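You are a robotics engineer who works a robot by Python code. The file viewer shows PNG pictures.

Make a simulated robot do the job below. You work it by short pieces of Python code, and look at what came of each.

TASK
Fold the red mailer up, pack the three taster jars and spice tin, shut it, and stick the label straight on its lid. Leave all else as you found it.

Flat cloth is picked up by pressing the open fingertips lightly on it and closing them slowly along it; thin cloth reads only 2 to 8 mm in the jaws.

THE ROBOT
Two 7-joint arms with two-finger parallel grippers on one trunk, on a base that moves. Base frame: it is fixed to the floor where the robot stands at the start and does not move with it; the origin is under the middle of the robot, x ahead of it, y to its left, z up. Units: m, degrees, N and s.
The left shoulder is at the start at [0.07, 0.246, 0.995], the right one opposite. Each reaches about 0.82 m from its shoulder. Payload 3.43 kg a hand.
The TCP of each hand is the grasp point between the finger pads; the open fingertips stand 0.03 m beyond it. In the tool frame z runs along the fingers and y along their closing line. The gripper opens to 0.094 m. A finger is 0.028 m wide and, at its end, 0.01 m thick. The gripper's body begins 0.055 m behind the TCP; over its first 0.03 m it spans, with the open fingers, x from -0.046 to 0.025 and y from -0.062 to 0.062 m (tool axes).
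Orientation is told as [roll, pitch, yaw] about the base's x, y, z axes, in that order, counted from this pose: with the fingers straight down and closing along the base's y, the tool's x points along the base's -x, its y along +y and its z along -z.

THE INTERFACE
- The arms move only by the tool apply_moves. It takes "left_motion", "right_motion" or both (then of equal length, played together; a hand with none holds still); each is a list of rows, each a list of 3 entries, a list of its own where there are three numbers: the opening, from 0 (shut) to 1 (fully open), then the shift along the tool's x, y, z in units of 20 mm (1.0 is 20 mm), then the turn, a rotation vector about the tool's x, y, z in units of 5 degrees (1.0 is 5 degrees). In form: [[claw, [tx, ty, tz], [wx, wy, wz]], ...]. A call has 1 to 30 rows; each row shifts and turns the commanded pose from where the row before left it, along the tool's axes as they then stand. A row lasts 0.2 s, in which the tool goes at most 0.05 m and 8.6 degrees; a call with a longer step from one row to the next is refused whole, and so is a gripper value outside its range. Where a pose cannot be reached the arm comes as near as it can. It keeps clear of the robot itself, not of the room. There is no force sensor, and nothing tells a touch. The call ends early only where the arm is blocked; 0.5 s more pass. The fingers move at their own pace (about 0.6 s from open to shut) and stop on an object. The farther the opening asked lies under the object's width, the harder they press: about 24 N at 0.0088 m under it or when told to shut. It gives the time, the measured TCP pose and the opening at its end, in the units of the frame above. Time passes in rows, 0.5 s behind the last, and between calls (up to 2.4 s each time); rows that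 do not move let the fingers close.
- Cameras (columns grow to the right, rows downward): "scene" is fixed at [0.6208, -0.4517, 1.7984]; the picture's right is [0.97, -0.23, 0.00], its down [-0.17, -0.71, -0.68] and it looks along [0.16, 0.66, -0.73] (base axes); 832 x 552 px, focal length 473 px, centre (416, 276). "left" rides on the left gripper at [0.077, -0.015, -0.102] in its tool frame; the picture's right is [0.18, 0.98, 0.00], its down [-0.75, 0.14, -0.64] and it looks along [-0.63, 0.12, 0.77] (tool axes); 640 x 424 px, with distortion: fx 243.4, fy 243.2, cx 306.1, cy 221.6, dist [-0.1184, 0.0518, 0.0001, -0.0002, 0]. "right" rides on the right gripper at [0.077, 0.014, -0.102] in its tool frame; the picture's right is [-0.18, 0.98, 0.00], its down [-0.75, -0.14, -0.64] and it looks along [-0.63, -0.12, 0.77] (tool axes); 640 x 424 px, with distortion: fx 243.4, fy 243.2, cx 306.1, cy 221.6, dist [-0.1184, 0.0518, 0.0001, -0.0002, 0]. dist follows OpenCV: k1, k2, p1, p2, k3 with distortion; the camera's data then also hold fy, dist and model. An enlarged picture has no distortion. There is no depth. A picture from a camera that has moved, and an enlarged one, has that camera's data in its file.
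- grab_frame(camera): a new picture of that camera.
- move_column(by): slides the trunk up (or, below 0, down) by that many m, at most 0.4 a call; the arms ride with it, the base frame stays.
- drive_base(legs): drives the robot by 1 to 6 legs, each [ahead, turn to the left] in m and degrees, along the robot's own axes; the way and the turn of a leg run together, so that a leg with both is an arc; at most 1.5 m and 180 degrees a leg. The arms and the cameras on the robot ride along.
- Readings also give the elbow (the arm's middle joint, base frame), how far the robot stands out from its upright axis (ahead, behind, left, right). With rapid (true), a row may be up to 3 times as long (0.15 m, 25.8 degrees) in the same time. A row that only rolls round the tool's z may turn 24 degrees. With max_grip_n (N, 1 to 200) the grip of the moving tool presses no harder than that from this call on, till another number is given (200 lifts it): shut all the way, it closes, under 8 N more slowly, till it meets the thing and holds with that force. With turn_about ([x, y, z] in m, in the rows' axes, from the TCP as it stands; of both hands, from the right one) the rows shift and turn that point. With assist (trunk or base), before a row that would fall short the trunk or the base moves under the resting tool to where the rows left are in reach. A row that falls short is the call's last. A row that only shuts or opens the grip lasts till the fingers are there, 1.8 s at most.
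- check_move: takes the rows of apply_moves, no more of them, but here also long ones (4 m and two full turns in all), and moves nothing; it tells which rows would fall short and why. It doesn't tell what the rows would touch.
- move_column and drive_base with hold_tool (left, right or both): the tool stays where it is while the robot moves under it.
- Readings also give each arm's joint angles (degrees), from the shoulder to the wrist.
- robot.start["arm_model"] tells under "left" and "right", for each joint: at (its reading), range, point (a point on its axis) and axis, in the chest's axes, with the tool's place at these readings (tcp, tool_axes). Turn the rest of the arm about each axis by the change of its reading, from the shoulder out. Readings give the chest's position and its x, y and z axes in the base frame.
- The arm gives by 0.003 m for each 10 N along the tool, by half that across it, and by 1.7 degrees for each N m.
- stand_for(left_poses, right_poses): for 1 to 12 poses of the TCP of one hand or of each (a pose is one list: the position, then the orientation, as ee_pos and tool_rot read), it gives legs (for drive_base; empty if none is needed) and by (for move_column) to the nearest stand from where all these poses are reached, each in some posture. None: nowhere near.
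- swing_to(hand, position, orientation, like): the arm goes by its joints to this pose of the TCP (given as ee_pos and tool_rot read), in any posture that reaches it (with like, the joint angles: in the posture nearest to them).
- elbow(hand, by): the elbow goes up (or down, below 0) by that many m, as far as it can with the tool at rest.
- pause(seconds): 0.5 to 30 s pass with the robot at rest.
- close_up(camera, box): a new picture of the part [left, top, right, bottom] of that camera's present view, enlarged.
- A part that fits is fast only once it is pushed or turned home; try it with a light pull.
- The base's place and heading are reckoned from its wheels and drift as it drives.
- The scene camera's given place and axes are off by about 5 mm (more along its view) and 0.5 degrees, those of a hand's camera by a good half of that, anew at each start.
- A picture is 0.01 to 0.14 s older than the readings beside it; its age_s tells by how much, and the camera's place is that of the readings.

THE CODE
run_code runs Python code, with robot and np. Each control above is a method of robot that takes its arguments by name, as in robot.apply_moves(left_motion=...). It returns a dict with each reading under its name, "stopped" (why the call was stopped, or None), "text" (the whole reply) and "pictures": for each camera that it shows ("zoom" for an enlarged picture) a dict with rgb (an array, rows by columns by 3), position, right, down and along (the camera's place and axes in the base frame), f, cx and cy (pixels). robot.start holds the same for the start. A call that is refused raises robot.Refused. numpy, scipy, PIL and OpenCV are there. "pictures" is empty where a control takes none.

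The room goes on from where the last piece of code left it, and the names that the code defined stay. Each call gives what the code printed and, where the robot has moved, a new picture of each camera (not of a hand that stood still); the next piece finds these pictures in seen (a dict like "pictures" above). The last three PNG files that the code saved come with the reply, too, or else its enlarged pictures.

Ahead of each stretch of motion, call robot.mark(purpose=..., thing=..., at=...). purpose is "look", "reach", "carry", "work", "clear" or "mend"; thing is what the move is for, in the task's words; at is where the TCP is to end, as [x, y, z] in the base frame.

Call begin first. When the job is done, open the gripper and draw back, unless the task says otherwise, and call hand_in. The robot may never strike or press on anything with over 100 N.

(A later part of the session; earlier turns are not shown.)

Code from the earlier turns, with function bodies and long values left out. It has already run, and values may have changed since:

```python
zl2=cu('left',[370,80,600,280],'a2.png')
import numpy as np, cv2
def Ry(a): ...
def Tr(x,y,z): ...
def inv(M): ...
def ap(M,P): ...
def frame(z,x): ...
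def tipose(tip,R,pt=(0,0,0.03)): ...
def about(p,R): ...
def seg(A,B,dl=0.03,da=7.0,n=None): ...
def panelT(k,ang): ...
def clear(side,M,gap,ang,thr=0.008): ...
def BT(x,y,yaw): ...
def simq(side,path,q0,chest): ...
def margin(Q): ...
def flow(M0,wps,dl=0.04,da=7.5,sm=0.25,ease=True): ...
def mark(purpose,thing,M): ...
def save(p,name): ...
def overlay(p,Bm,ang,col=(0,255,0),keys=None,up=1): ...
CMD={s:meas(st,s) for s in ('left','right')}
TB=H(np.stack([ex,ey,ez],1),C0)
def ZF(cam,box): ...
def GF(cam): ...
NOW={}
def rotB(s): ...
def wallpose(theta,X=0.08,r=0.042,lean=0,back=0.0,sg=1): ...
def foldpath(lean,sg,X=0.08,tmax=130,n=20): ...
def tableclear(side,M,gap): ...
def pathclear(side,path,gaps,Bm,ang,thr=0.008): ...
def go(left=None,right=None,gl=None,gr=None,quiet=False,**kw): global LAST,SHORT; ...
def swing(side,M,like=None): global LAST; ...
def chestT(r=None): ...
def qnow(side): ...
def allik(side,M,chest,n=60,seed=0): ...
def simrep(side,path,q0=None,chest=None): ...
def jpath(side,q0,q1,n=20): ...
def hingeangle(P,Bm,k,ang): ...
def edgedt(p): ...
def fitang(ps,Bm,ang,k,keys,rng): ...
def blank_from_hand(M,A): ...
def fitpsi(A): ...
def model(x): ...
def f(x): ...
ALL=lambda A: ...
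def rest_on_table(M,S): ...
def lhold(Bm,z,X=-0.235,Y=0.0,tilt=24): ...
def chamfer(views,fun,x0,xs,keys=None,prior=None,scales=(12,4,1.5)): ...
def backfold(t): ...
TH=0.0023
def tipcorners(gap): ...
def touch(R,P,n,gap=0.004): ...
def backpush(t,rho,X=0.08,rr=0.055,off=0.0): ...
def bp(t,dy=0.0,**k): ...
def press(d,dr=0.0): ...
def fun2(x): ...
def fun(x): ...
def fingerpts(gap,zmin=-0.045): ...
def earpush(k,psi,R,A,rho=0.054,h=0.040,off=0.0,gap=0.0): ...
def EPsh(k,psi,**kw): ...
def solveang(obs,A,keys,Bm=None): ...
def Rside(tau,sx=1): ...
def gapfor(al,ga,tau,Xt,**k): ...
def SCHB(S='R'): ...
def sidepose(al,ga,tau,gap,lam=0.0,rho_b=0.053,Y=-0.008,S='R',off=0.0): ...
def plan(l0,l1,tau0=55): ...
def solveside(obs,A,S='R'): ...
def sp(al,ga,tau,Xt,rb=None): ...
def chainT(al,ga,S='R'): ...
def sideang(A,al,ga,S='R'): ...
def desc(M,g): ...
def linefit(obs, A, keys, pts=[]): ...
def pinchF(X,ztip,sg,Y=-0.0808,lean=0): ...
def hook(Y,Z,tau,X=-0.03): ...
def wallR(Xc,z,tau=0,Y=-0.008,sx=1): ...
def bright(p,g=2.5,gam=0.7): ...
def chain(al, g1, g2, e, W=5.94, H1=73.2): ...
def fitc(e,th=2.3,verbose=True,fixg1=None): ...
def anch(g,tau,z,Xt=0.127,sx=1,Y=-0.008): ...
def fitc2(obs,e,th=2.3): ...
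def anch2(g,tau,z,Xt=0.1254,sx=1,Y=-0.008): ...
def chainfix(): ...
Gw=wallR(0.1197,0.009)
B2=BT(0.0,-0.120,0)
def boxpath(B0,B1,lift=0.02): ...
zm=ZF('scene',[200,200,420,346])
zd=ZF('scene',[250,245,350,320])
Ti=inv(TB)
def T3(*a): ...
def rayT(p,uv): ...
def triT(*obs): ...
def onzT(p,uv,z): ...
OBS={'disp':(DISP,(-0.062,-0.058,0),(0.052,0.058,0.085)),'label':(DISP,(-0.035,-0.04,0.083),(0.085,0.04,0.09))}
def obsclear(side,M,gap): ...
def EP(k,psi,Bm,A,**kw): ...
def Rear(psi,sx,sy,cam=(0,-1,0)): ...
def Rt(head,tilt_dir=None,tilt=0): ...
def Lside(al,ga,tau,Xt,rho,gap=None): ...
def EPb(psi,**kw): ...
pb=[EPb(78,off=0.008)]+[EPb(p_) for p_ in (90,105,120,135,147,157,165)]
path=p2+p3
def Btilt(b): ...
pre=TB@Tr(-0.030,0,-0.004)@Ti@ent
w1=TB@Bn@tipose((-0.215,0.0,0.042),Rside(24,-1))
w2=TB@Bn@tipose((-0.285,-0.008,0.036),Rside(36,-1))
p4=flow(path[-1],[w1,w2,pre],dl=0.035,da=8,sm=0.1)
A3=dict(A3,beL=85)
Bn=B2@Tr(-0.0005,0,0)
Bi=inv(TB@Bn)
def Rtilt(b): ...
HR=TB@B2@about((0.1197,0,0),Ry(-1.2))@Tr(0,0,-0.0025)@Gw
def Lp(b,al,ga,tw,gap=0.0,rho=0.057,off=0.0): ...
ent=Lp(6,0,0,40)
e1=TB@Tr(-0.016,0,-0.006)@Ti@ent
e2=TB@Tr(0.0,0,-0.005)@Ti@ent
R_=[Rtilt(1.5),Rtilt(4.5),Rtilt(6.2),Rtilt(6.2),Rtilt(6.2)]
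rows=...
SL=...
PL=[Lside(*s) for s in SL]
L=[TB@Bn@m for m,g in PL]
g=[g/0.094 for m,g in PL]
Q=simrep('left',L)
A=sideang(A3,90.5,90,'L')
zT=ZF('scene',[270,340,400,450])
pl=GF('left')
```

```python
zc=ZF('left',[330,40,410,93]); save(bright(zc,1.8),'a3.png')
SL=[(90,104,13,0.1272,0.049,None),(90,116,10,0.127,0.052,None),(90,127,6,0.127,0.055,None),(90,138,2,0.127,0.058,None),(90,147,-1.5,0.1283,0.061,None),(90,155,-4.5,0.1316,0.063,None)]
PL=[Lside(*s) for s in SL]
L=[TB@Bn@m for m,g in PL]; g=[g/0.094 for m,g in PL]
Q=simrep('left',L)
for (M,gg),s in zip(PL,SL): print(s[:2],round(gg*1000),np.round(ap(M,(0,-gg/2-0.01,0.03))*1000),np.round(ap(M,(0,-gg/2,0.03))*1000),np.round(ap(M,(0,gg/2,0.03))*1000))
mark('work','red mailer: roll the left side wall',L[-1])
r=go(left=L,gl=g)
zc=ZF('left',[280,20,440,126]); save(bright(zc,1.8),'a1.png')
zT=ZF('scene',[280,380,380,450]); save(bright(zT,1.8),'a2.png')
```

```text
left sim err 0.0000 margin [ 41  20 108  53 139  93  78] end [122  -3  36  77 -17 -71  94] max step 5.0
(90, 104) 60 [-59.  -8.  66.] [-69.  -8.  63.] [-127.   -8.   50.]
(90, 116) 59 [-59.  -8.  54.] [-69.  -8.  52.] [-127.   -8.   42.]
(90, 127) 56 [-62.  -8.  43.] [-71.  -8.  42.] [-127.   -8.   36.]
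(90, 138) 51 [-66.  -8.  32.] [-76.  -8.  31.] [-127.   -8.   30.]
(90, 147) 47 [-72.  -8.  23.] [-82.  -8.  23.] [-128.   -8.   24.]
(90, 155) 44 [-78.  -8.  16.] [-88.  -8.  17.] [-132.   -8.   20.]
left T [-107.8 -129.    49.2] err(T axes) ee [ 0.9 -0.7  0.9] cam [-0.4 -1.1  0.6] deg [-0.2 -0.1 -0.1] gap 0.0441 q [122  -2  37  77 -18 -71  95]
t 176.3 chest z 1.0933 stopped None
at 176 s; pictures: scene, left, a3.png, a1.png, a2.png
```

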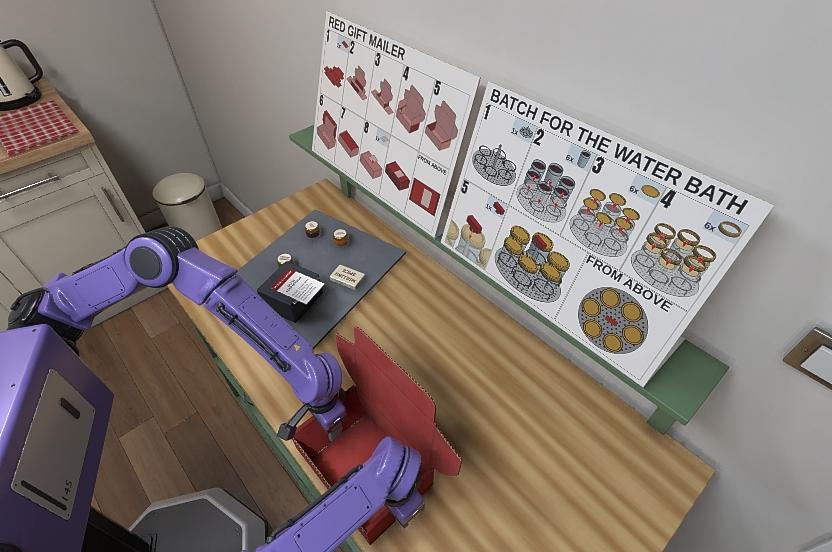

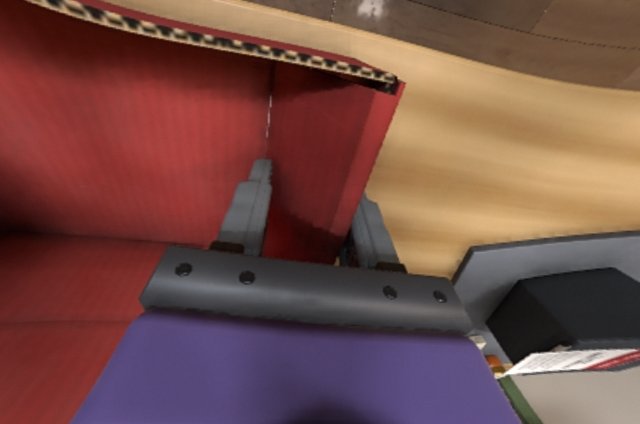

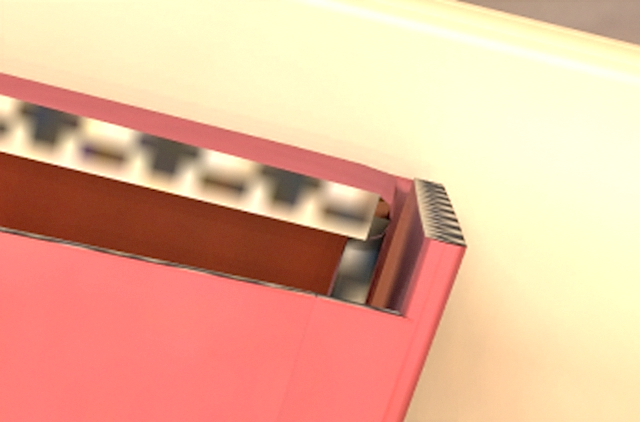

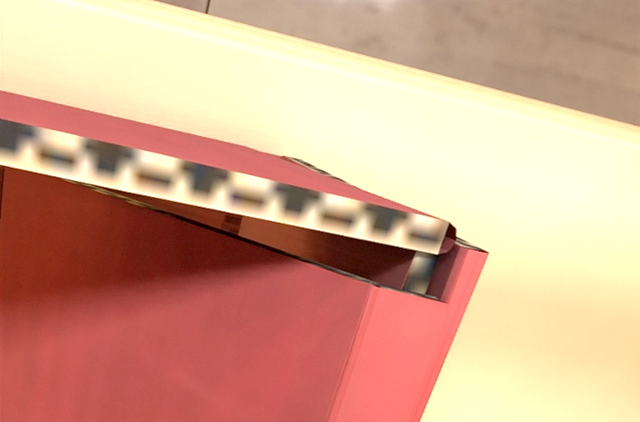

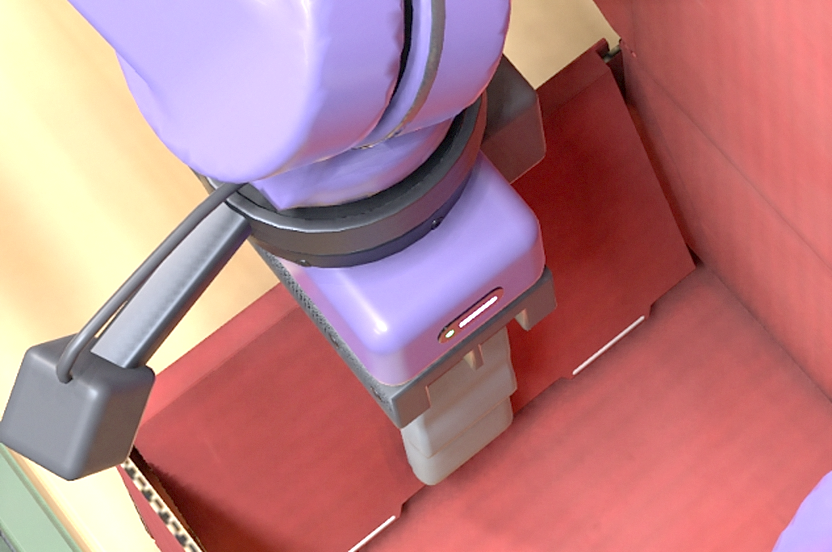

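```python
sq=[(0.0425,-6,0.018,0.0405),(0.0385,-6.5,0.018,0.035),(0.033,-5,0.018,0.027),(0.028,-3.5,0.018,0.021),(0.0235,-2,0.018,0.015),(0.019,-0.5,0.018,0.010),(0.0155,1,0.018,0.004),(0.0135,1.2,0.018,0.0),(0.013,0.6,0.018,0.0)]
path=[TB@Bn@anch2(*s[:3],Xt=0.127,sx=-1) for s in sq]; g=[s[3]/0.094 for s in sq]
for m,s in zip(path,sq): M=Bi@m; print(np.round(ap(M,(0,-s[0]/2,0.03))*1000,1),np.round(ap(M,(0,s[0]/2,0.03))*1000,1))
simrep('left',path)
mark('work','red mailer: press the left inner wall out',path[-1])
r=go(left=path,gl=g)
zc=ZF('left',[290,35,400,108]); save(bright(zc,1.8),'a1.png')
zT=ZF('scene',[290,385,370,445]); save(bright(zT,1.8),'a2.png'); print(np.round(ap(Bi@NOW['left'],(0,0,0.03))*1000,1))
```

```text
[-90.5  -8.   13.6] [-132.8   -8.    18. ]
[-95.   -8.   13.6] [-133.3   -8.    18. ]
[-98.9  -8.   15.1] [-131.8   -8.    18. ]
[-102.4   -8.    16.3] [-130.4   -8.    18. ]
[-105.4   -8.    17.2] [-128.9   -8.    18. ]
[-108.5   -8.    17.8] [-127.5   -8.    18. ]
[-111.5   -8.    18.3] [-127.   -8.   18.]
[-113.5   -8.    18.3] [-127.   -8.   18.]
[-114.    -8.    18.1] [-127.   -8.   18.]
left sim err 0.0002 margin [ 45  20 110  58 141  91  77] end [125   3  36  85 -22 -62  92] max step 2.0
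left T [-120.5 -128.2   48.7] err(T axes) ee [ 0.8 -0.2  1.4] cam [ 0.8 -0.2  0.2] deg [-0.  -0.3 -0.2] gap 0.0134 q [125   2  36  85 -22 -62  92]
t 178.3 chest z 1.0933 stopped None
[-119.5   -8.2   18.8]
at 178 s; pictures: scene, left, a1.png, a2.png
```

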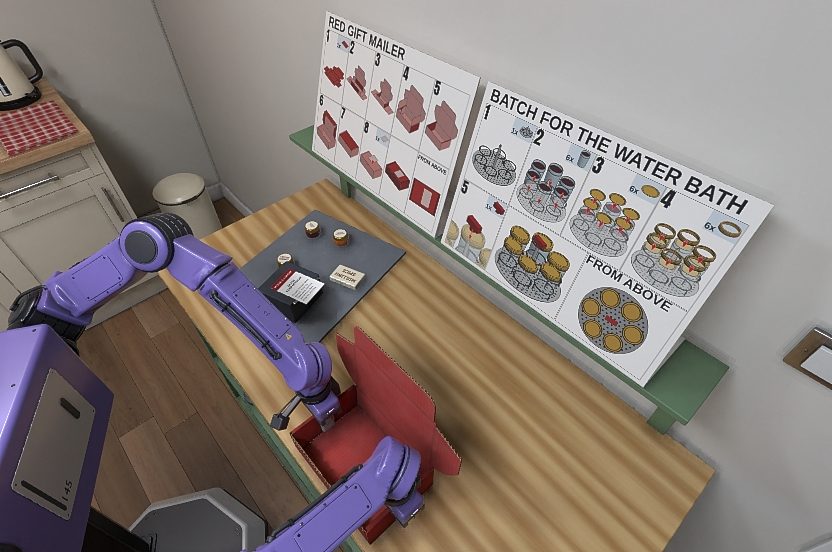

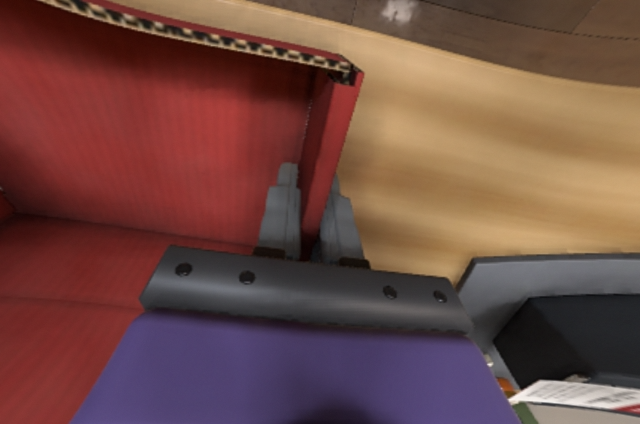

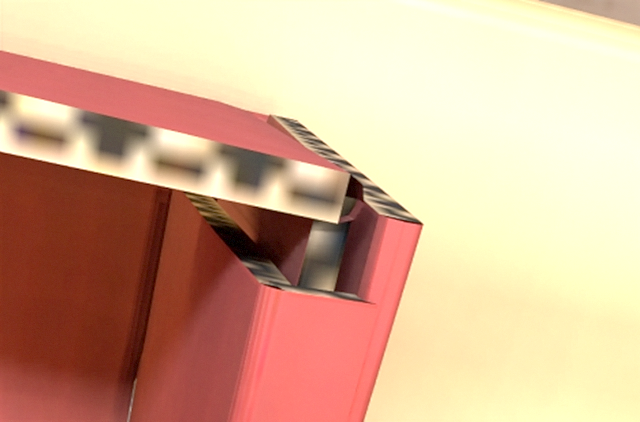

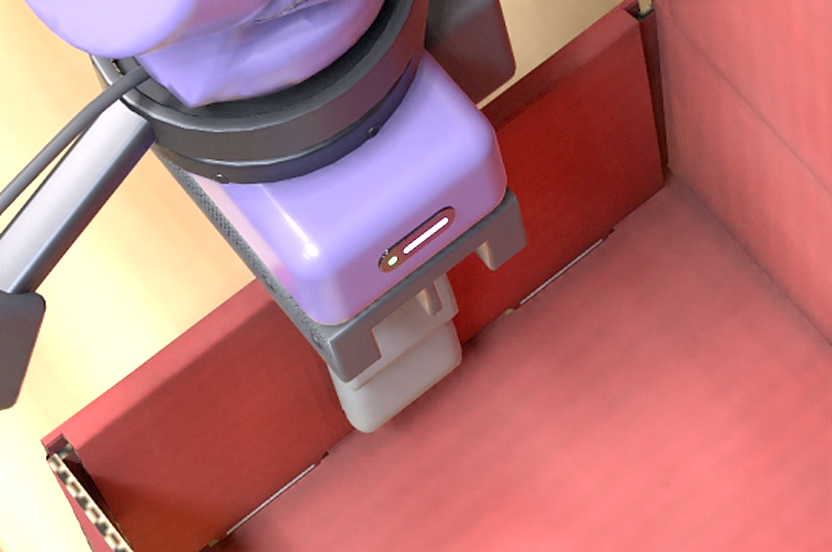

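```python
def flappose(S,A,a=45,d=0.038,s=0.252,camup=True):
    sx=1 if S=='R' else -1; T=panelT('du'+S,A); ar=np.radians(a)
    dh=np.array([sx,0,0.]); sh=np.array([0,1.,0])
    R=frame(-np.cos(ar)*dh-np.sin(ar)*sh,(-np.sin(ar)*dh+np.cos(ar)*sh)*(1 if camup else -1))
    return T@tipose((sx*(0.1118+d),s,-TH/2),R)
AB=dict(front=88,back=88,lid=1.5,feR=90,beR=90,feL=90,beL=90,outR=90,strR=90,inR=90,outL=90,strL=90,inL=90)
def flappath(S,a=45,psi0=20,camup=True):
    out=[]
    for ps in np.arange(psi0,95,7.4): out.append(flappose(S,dict(AB,**{'du'+S:ps}),a,camup=camup))
    for th in np.arange(6,49,6): out.append(flappose(S,dict(AB,lid=2+th,**{'du'+S:94}),a,camup=camup))
    return out
ch0=chestT()
def bestik(side,path,chest,n=25):
    res=[]
    for q in allik(side,path[0],chest,n=n):
        Q,w=simq(side,path,q,chest); res.append((round(w,4),int(margin(Q).min()),np.round(Q[0]).astype(int).tolist(),np.round(Q[-1]).astype(int).tolist()))
    res.sort(key=lambda t:(t[0]>0.002,-t[1])); return res
for fw,Bc in ((0,BT(-0.07,-0.085,-27)),(0.06,BT(-0.07,-0.085,-27))):
    for side,S in (('left','L'),('right','R')):
        for cu in (True,):
            P=[TB@Bc@m for m in flappath(S,camup=cu)]
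            res=bestik(side,P,Tr(fw,0,0)@ch0); print(fw,side,cu,len(res)); [print('   ',x) for x in res[:3]]
```

```text
0 left True 13
    (np.float64(0.0001), 18, [85, 45, 108, 72, 89, 82, -68], [82, 42, 67, 122, -60, 111, 77])
    (np.float64(0.0002), 18, [74, 41, 126, 72, 74, 91, -70], [60, 46, 89, 122, -65, 101, 70])
    (np.float64(0.0002), 12, [111, 44, 67, 72, 124, 67, -74], [128, -10, 20, 122, -12, 111, 136])
0 right True 12
    (np.float64(0.0002), 22, [85, 37, 108, 67, 88, 83, -70], [84, 35, 65, 118, -57, 110, 79])
    (np.float64(0.0001), 19, [76, 33, 125, 67, 71, 92, -71], [61, 39, 88, 118, -64, 99, 70])
    (np.float64(0.0001), 0, [117, 32, 52, 67, 144, 63, -82], [132, -23, 19, 118, -1, 102, 147])
0.06 left True 14
    (np.float64(0.0001), 7, [77, 55, 116, 91, 86, 81, -59], [77, 45, 66, 132, -72, 123, 67])
    (np.float64(0.0001), 7, [115, 56, 66, 91, 119, 62, -64], [126, -5, 25, 132, -25, 130, 122])
    (np.float64(0.0001), 7, [70, 53, 127, 91, 78, 87, -60], [65, 47, 78, 132, -74, 116, 64])
0.06 right True 12
    (np.float64(0.0001), 11, [78, 47, 115, 87, 83, 82, -60], [82, 37, 64, 128, -68, 123, 69])
    (np.float64(0.0002), 11, [71, 44, 126, 87, 74, 89, -61], [68, 40, 77, 128, -72, 116, 65])
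    (np.float64(0.0002), 4, [113, 48, 67, 87, 122, 61, -65], [132, -19, 26, 128, -9, 118, 136])
at 178 s; pictures: none, as the robot has not moved
```

```python
za=ZF('scene',[295,215,360,258]); zb=ZF('scene',[320,255,380,295]); zg=ZF('scene',[265,245,325,285])
save(za,'a1.png'); save(zb,'a2.png'); save(cv2.resize(zl2['rgb'],None,fx=2,fy=2,interpolation=cv2.INTER_CUBIC),'a3.png')
```

```text
at 178 s; pictures: a1.png, a2.png, a3.png
```

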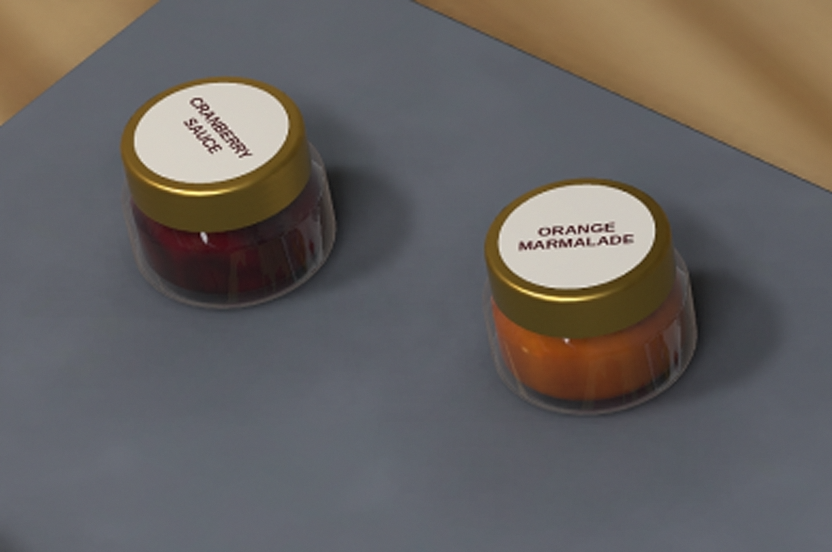

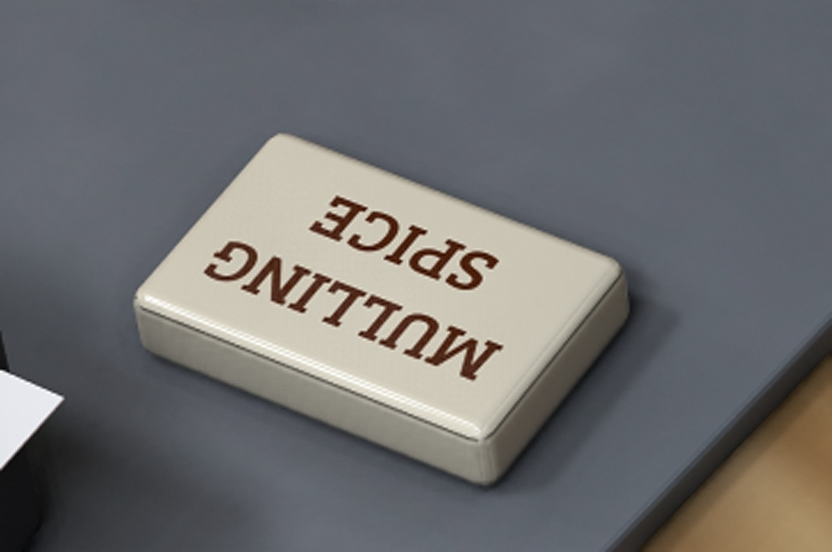

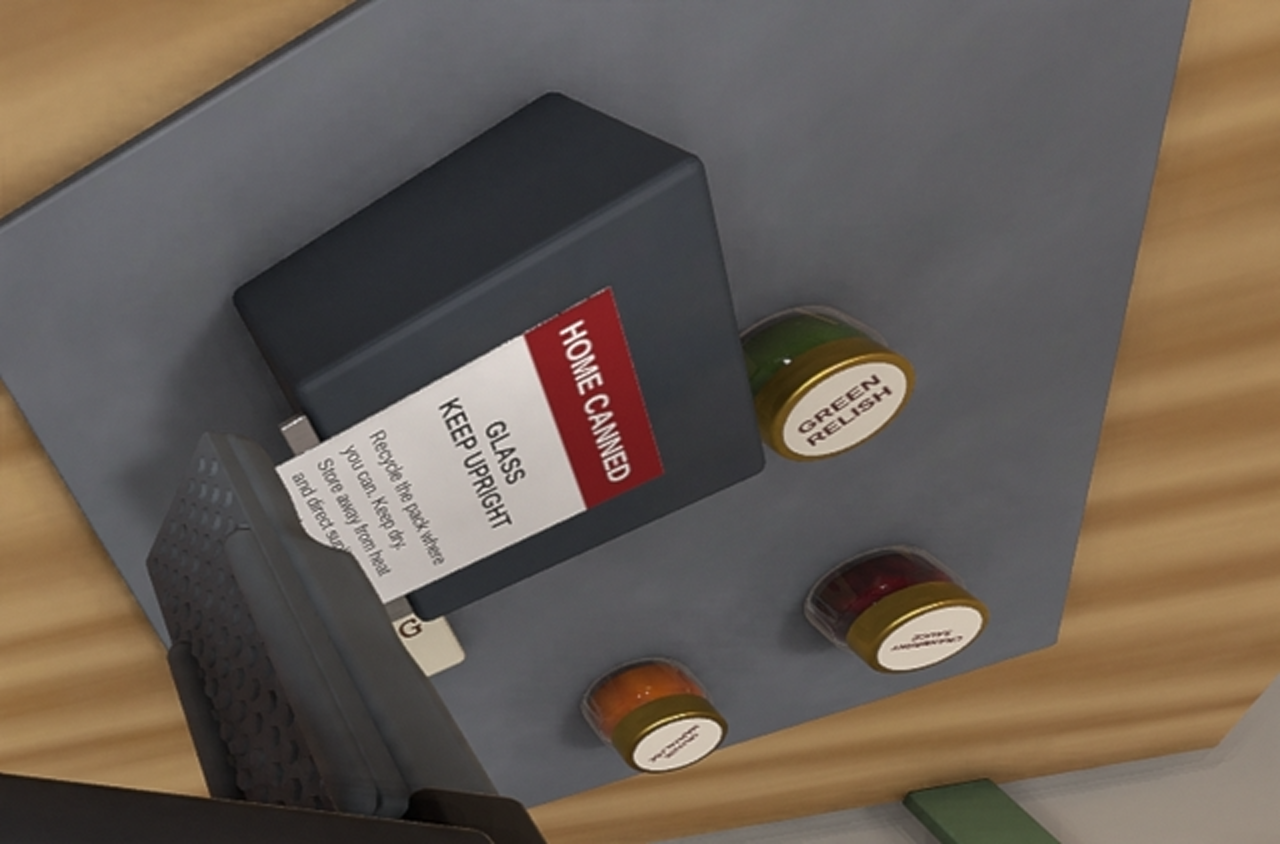

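```python
J={}
for nm,o in dict(cran=[(za,(211,132)),(zl2,(929/2-.25,638/2-.25))],orange=[(za,(577,236)),(zl2,(677/2-.25,744/2-.25))],green=[(zd,(300,96)),(zl2,(845/2-.25,410/2-.25))]).items():
    x,e=triT(*o); J[nm]=x; print(nm,np.round(x*1000,1),round(e*1000,1))
x,e=triT((zb,(278,137)),(zl2,(463/2,660/2))); print('tin corner',np.round(x*1000,1),e*1000)
for zt_ in (0.020,0.024):
    C=np.array([onzT(zb,uv,zt_) for uv in [(277,130),(628,261),(485,440),(131,297)]]); print(zt_,np.round(C*1000,1).tolist(),np.round(C.mean(0)*1000,1),np.round(np.linalg.norm(C-np.roll(C,-1,0),axis=1)*1000,1),np.degrees(np.arctan2(*(C[1]-C[0]+C[2]-C[3])[[1,0]])))
# heights
def vert(p,top,bot,zb_):
    B=onzT(p,bot,zb_); o,d=rayT(p,top); t=((B-o)[:2]@d[:2])/(d[:2]@d[:2]); return B,(o+t*d)[2]
print(vert(zb,(485,437),(488,487),0.004))
# jar width
o,_=rayT(za,(577,236)); D=np.linalg.norm(J['orange']-o); print('dia body',(698-487)/za['f']*D*0.985,'lid',(676-485)/za['f']*D*0.985)
print('mat top',vert(zm,(779,196),(779,204),-0.0023))
print('jar base', [np.round(np.linalg.norm((onzT(za,(600,416),z_)-J['orange'])[:2])*1000,1) for z_ in (0,0.002,0.004,0.006)])
```

```text
cran [-650.2  198.3   42.1] 1.7
orange [-563.2  239.2   41.8] 1.6
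green [-582.8   63.2   45.8] 1.3
tin corner [-474.7  171.    25.3] 0.6369021490211445
0.02 [[-481.9, 175.0, 20.0], [-404.4, 204.7, 20.0], [-385.8, 154.6, 20.0], [-464.0, 126.2, 20.0]] [-434.   165.1   20. ] [83.  53.4 83.3 52. ] 20.49090039155775
0.024 [[-478.3, 173.1, 24.0], [-401.2, 202.7, 24.0], [-382.7, 152.8, 24.0], [-460.6, 124.4, 24.0]] [-430.7  163.2   24. ] [82.6 53.2 82.9 51.8] 20.490900391557766
(array([-0.3879,  0.155 ,  0.004 ]), np.float64(0.018603992625981225))
dia body 0.0482662627893577 lid 0.0436912615770963
mat top (array([-0.404 ,  0.3534, -0.0023]), np.float64(0.006335495473142161))
jar base [np.float64(13.5), np.float64(15.6), np.float64(17.8), np.float64(19.9)]
at 178 s; pictures: none, as the robot has not moved
```

```python
B3=BT(-0.070,-0.085,-27); MAT=0.0055
TIN=np.array([-0.431,0.163]); TINH=20.5
OBS['shelf']=(np.eye(4),(-0.9,0.245,0.245),(0.5,0.45,0.6))
def setjars():
    for k,v in J.items(): OBS[k]=(Tr(v[0],v[1],0),(-0.024,-0.024,0),(0.024,0.024,0.044))
setjars()
def Rj(head,tilt):
    h=np.radians(head); t=np.radians(tilt); return frame((np.cos(h)*np.sin(t),np.sin(h)*np.sin(t),-np.cos(t)),(-np.cos(h),-np.sin(h),0))
def jarpose(xy,zbase,head,tilt=24): return tipose((xy[0],xy[1],zbase+0.023),Rj(head,tilt),(0,0,0.018))
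def tinpose(xy,zbase,head): return tipose((xy[0],xy[1],zbase+0.0035),Rt(head))
def presstop(sx,z,tau=-9): return tipose((sx*0.1205,-0.008,z),Rside(tau,sx))
# left: lift, close, press
L0=CMD['left']; Lw=TB@Bn@wallR(0.1205,0.019,sx=-1)
LL=[Lw,TB@Bn@wallR(0.1205,0.048,sx=-1),TB@Bn@presstop(-1,0.080,-3),TB@Bn@presstop(-1,0.083,-7),TB@Bn@presstop(-1,0.078),TB@Bn@presstop(-1,0.072),TB@Bn@presstop(-1,0.0685),TB@Bn@presstop(-1,0.0685)]
gL=[0.25,0.27,0.2,0,0,0,0,0]
simrep('left',LL); pathclear('left',LL,gL,Bn,dict(AB,back=87),0.003)
Tg=TB@tinpose(TIN,MAT,TINH+180); Ta=Tr(0,0,0.075)@Tg
w=[Tr(0,0,0.045)@LL[-1],TB@tipose((-0.25,-0.10,0.135),Rt(245)),TB@tipose((-0.39,0.09,0.135),Rt(212)),Ta]
p2=flow(LL[-1],w,dl=0.045,da=8,sm=0.15); print(len(p2)); Q=simrep('left',LL+p2+seg(Ta,Tg))
print([obsclear('left',m,0.075) for m in p2[-5:]+[Tg]])
PLACE=dict(orange=(0.046,0.044),cran=(-0.040,0.044),green=(-0.056,-0.020)); HEAD=dict(orange=90,cran=98,green=62)
for k in PLACE:
    Mg=TB@jarpose(J[k],MAT,HEAD[k]); Mp_=jarpose(PLACE[k],0,90)
    o=OBS.pop(k); print(k,obsclear('left',Mg,0.068),obsclear('left',Tr(0,0,0.03)@Mg,0.05),[(a,b,float(c)) for a,b,c in clear('left',Mp_,0.058,AB,0.015) if b!='base']); OBS[k]=o
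    simrep('left',flow(Tg,[Mg,TB@B3@Mp_]),Q[-1])
```

```text
left sim err 0.0000 margin [ 40  20 109  59 143  80  75] end [127  -3  37  76 -11 -82  97] max step 9.0
  row 5 [('tip+', 'outL', -0.9), ('tip-', 'outL', 2.3), ('tip+', 'strL', -0.9), ('tip-', 'strL', -1.8), ('tip-', 'inL', -1.8)] table 0.0721 tip-
  row 6 [('tip+', 'outL', -2.9), ('tip-', 'outL', 2.3), ('tip+', 'strL', -2.9), ('tip-', 'strL', -3.0), ('tip+', 'inL', 3.0), ('tip-', 'inL', -3.1)] table 0.0686 tip-
  row 7 [('tip+', 'outL', -2.9), ('tip-', 'outL', 2.3), ('tip+', 'strL', -2.9), ('tip-', 'strL', -3.0), ('tip+', 'inL', 3.0), ('tip-', 'inL', -3.1)] table 0.0686 tip-
13
left sim err 0.0002 margin [ 28  20  99  39 134  65  74] end [102  38  47  41 -30 -89 -19] max step 12.0
[(0.045, 'tip+', 'label'), (0.044, 'tip-', 'label'), (0.027, 'tip-', 'label'), (0.024, 'tip-', 'disp'), (0.015, 'upper', 'shelf'), (0.021, 'body', 'disp')]
orange (0.014, 'fin+', 'cran') (0.029, 'tip+', 'cran') [('cam', 'front', 13.3), ('body', 'strR', 14.2), ('body', 'inR', 14.2)]
left sim err 0.0002 margin [ 44  15 100  40 101  77  90] end [113  -8  41  66 -52 -55  81] max step 10.0
cran (0.017, 'fin-', 'orange') (0.03, 'tip-', 'orange') [('cam', 'front', 13.3)]
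left sim err 0.0001 margin [ 36  32 101  42  90  77  88] end [115   9  44  80 -64 -53  82] max step 10.0
green (-0.001, 'fin-', 'disp') (0.007, 'fin-', 'disp') [('body', 'front', 11.8), ('body', 'feL', 10.7), ('body', 'outL', 10.7), ('car+', 'strL', 14.8), ('body', 'strL', 6.9), ('car+', 'inL', 14.8), ('body', 'inL', 6.9)]
left sim err 0.0001 margin [28 42 98 27 76 79 75] end [117  19  49  99 -78 -59  97] max step 13.0
at 178 s; pictures: none, as the robot has not moved
```

```python
mark('work','red mailer: press the left wall top down',LL[-1])
r=go(left=LL,gl=gL)
zT=ZF('scene',[290,385,370,445]); save(bright(zT,1.8),'a2.png'); print(np.round(ap(Bi@NOW['left'],(0,0,0.03))*1000,1))
ps=GF('scene')
def onY(p,uv,Y): o,d=rayT(p,uv); return o+d*(Y-o[1])/d[1]
zs=ZF('scene',[630,330,750,440]); save(zs,'a1.png')
```

```text
left T [-116.4 -128.9  100.3] err(T axes) ee [-0.2 -0.3  3. ] cam [-0.  -1.3  1.6] deg [-0.2 -1.1  0.1] gap 0.0093 q [127  -2  38  76 -12 -81  97]
t 180.2 chest z 1.094 stopped None
[-120.1   -9.    70.6]
at 180 s; pictures: scene, left, a2.png, a1.png
```

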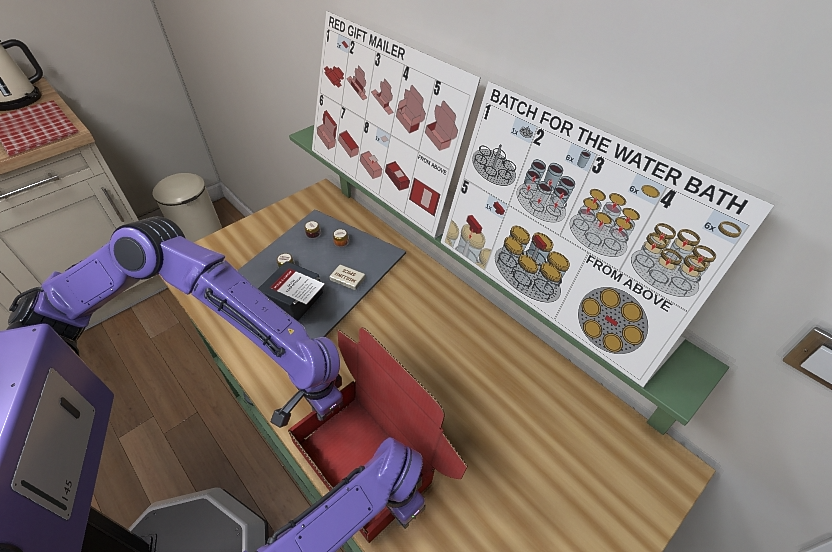

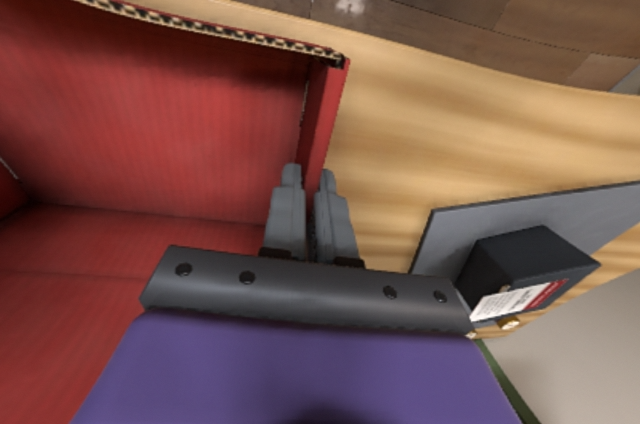

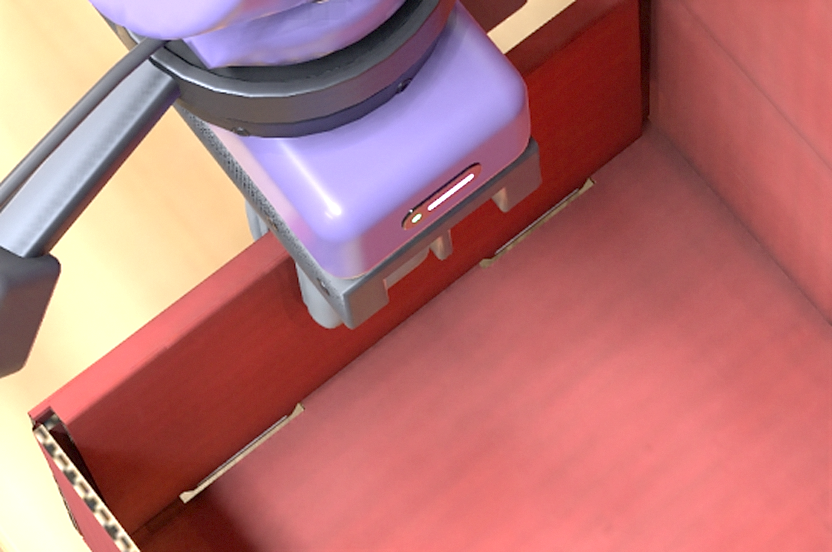

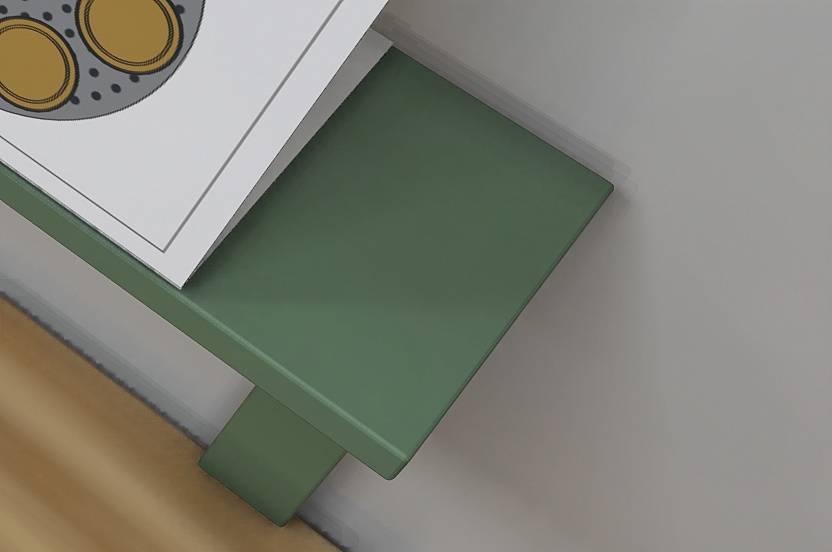

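```python
ks=['base','front','back','outL','strL','inL','lid','tuck','duL']
zT=ZF('scene',[270,320,470,500]); pl=GF('left'); pr=GF('right')
save(overlay(zT,TB@Bn,dict(AB,back=87),keys=ks),'a1.png'); save(overlay(pl,TB@Bn,AB,keys=ks,up=2),'a2.png'); zc=ZF('left',[270,30,380,200]); save(bright(zc,1.8),'a3.png')
print(LAST['right_finger_gap'],LAST['right_tool_rot'],np.round((np.array(LAST['right_ee_pos'])-CMD['right'][:3,3])*1000,1))
```

```text
0.0159 [0.2, -0.3, 28.8] [-0.3 -0.4  3. ]
at 180 s; pictures: a1.png, a2.png, a3.png
```

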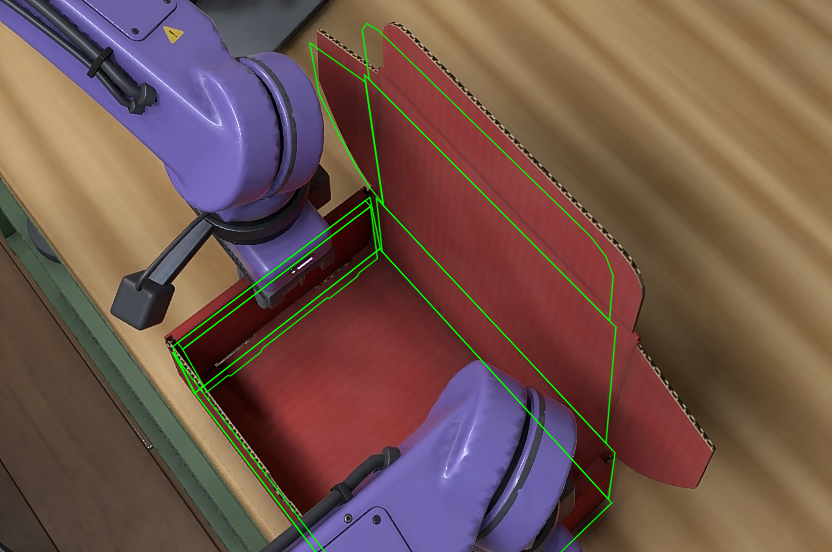

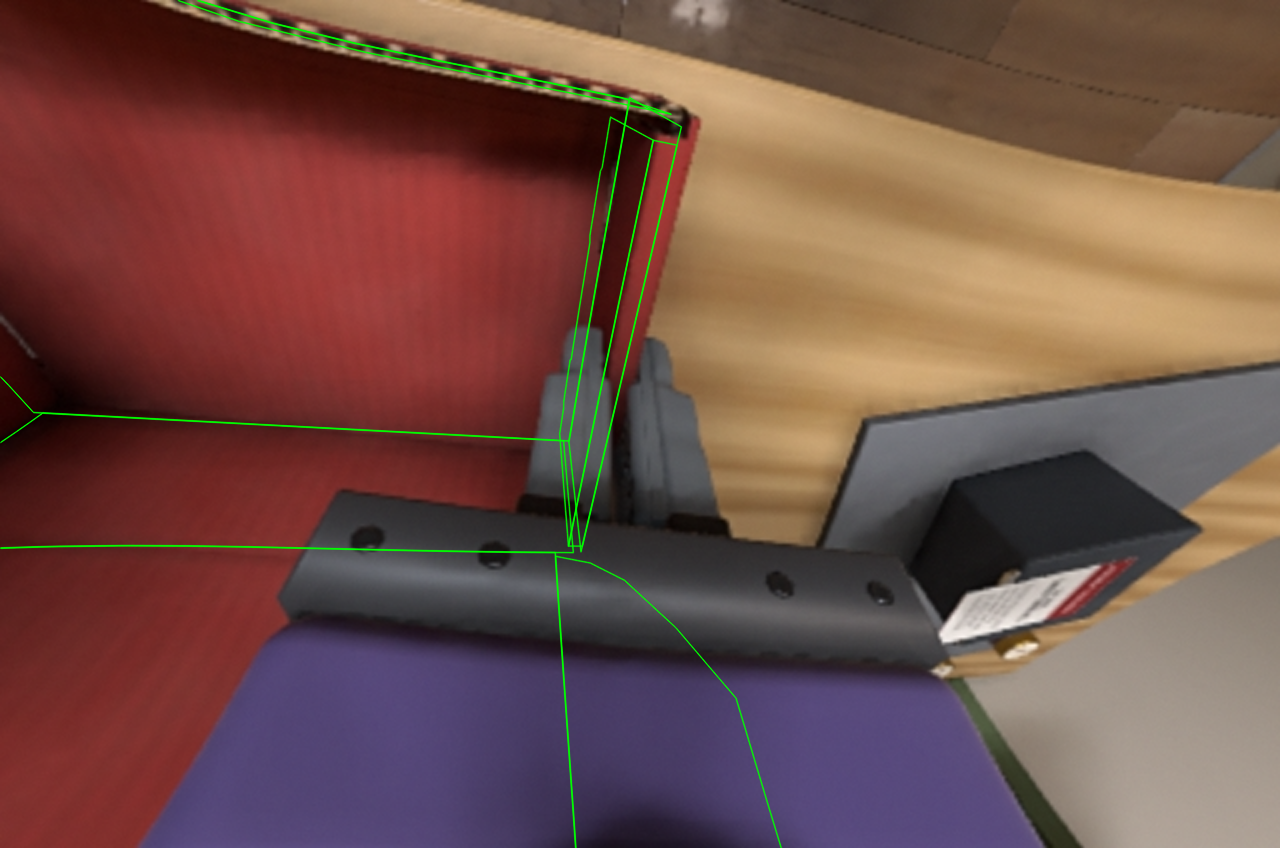

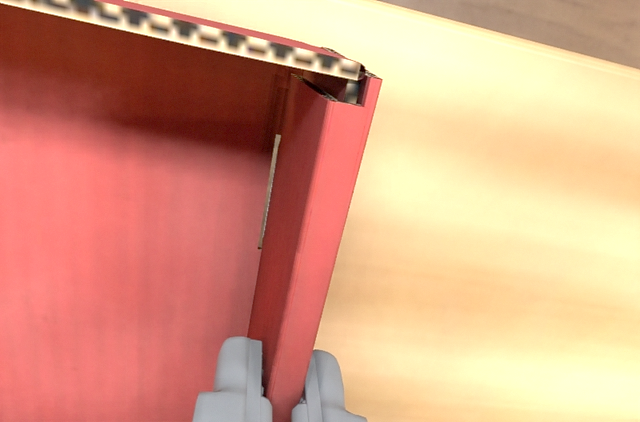

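```python
LL=[TB@Bn@presstop(-1,0.064,-6),TB@Bn@presstop(-1,0.059,-3),TB@Bn@presstop(-1,0.057,-2)]
mark('mend','red mailer: set its left end down',LL[-1])
r=go(left=LL+[LL[-1]]*2,gl=[0,0,0,0.2,0.4])
zT=ZF('scene',[270,320,470,500]); save(overlay(zT,TB@Bn,dict(AB,back=87),keys=ks),'a1.png'); z5=ZF('scene',[290,385,370,445]); save(bright(z5,1.8),'a2.png')
print(LAST['right_finger_gap'],LAST['right_tool_rot'],np.round((np.array(LAST['right_ee_pos'])-CMD['right'][:3,3])*1000,1))
zr=ZF('right',[230,30,380,200]); save(bright(zr,2.0),'a3.png')
```

```text
left T [-120.8 -128.6   88.1] err(T axes) ee [-1.  -0.5  2.2] cam [-0.8 -0.7  0.4] deg [ 0.2 -0.3  0.1] gap 0.0379 q [129   2  38  83 -17 -70  94]
t 181.9 chest z 1.0939 stopped None
0.0135 [-0.9, 0.0, 28.9] [-1.1 -0.   0.5]
at 182 s; pictures: scene, left, a1.png, a2.png, a3.png
```

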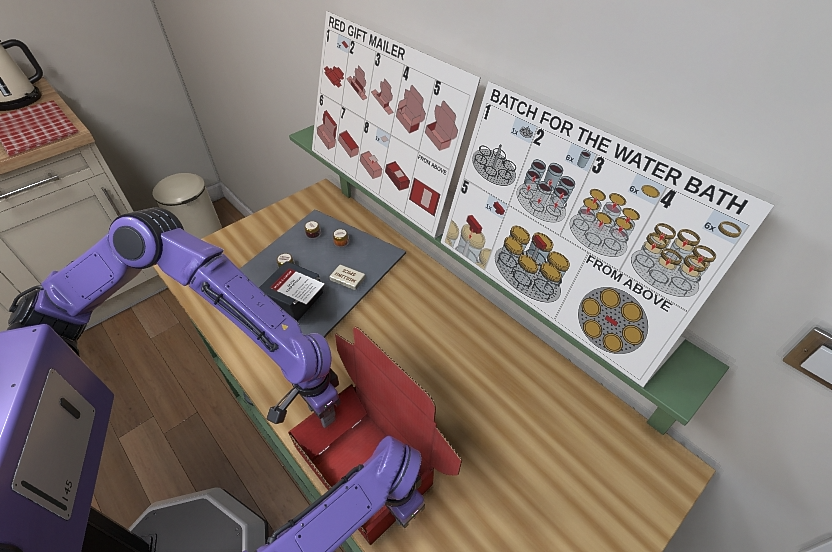

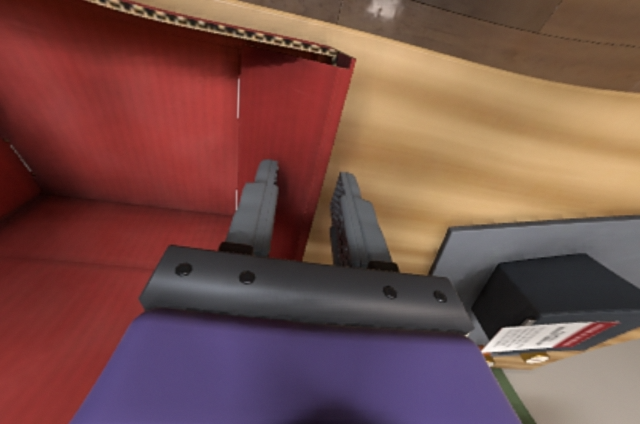

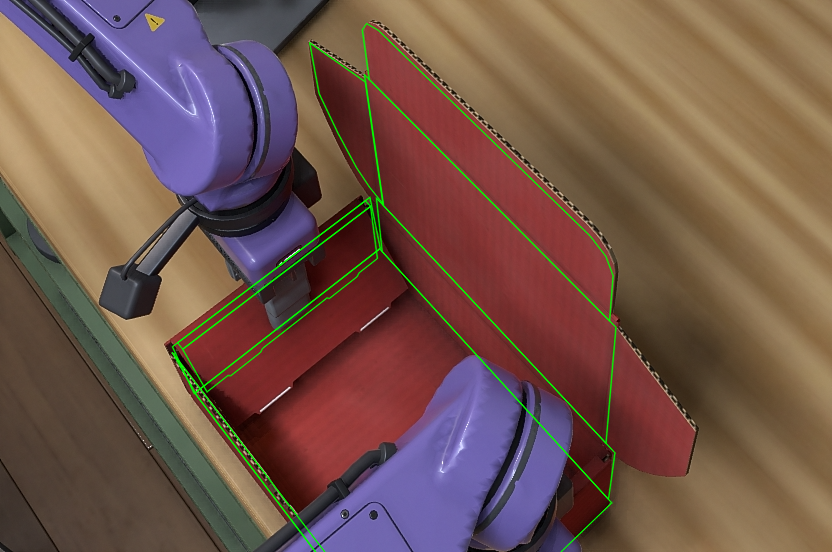

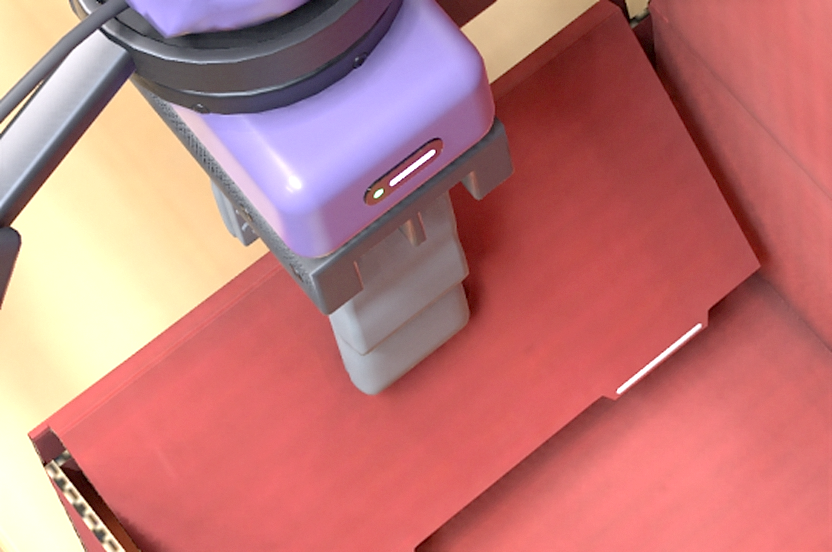

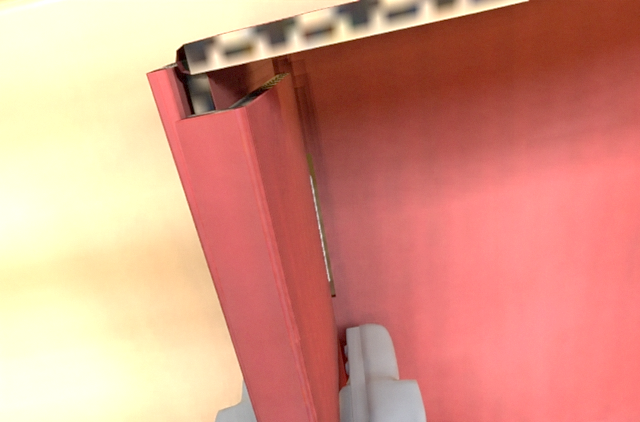

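```python
def LW(g,tau,z,Xt=0.127): return TB@Bn@anch2(g,tau,z,Xt=Xt,sx=-1)
sq=[(0.036,-2,0.049,0.036),(0.037,-2,0.039,0.037),(0.038,-2,0.029,0.038),(0.038,-2,0.022,0.037),(0.033,-2,0.021,0.030),(0.027,-1.5,0.021,0.023),(0.021,-1,0.021,0.016),(0.016,-0.3,0.021,0.009),(0.0135,0,0.021,0.004),(0.013,0,0.021,0.0)]
path=[LW(*s[:3]) for s in sq]; g=[s[3]/0.094 for s in sq]
for m,s in zip(path,sq): M=Bi@m; print(np.round(ap(M,(0,-s[0]/2,0.03))*1000,1),np.round(ap(M,(0,s[0]/2,0.03))*1000,1))
mark('mend','red mailer: press the left inner wall out again',path[-1])
r=go(left=path,gl=g)
zc=ZF('left',[290,35,400,108]); save(bright(zc,1.8),'a1.png')
zT=ZF('scene',[290,385,370,445]); save(bright(zT,1.8),'a2.png'); print(np.round(ap(Bi@NOW['left'],(0,0,0.03))*1000,1))
z2=ZF('left',[270,70,350,160]); save(bright(z2,2.0),'a3.png')
```

```text
[-91.9  -8.   47.7] [-127.8   -8.    49. ]
[-91.2  -8.   37.7] [-128.2   -8.    39. ]
[-90.6  -8.   27.7] [-128.5   -8.    29. ]
[-90.8  -8.   20.7] [-128.8   -8.    22. ]
[-95.8  -8.   19.8] [-128.8   -8.    21. ]
[-101.4   -8.    20.3] [-128.4   -8.    21. ]
[-106.9   -8.    20.6] [-127.9   -8.    21. ]
[-111.3   -8.    20.9] [-127.3   -8.    21. ]
[-113.5   -8.    21. ] [-127.   -8.   21.]
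[-114.   -8.   21.] [-127.   -8.   21.]
!!! ENDED EARLY stopped in row 6 (left hand): the arm was blocked; the commanded pose is now the measured one []
left T [-109.7 -126.8   75.4] err(T axes) ee [10.8  1.4 25. ] cam [11.6  1.  24. ] deg [ 0.3  3.  -0.1] gap 0.0249 q [126  -1  37  79 -15 -71  93]
t 183.4 chest z 1.0916 stopped stopped in row 6 (left hand): the arm was blocked; the commanded pose is now the measured one
[-110.8   -6.7   45.5]
at 183 s; pictures: scene, left, a1.png, a2.png, a3.png
```

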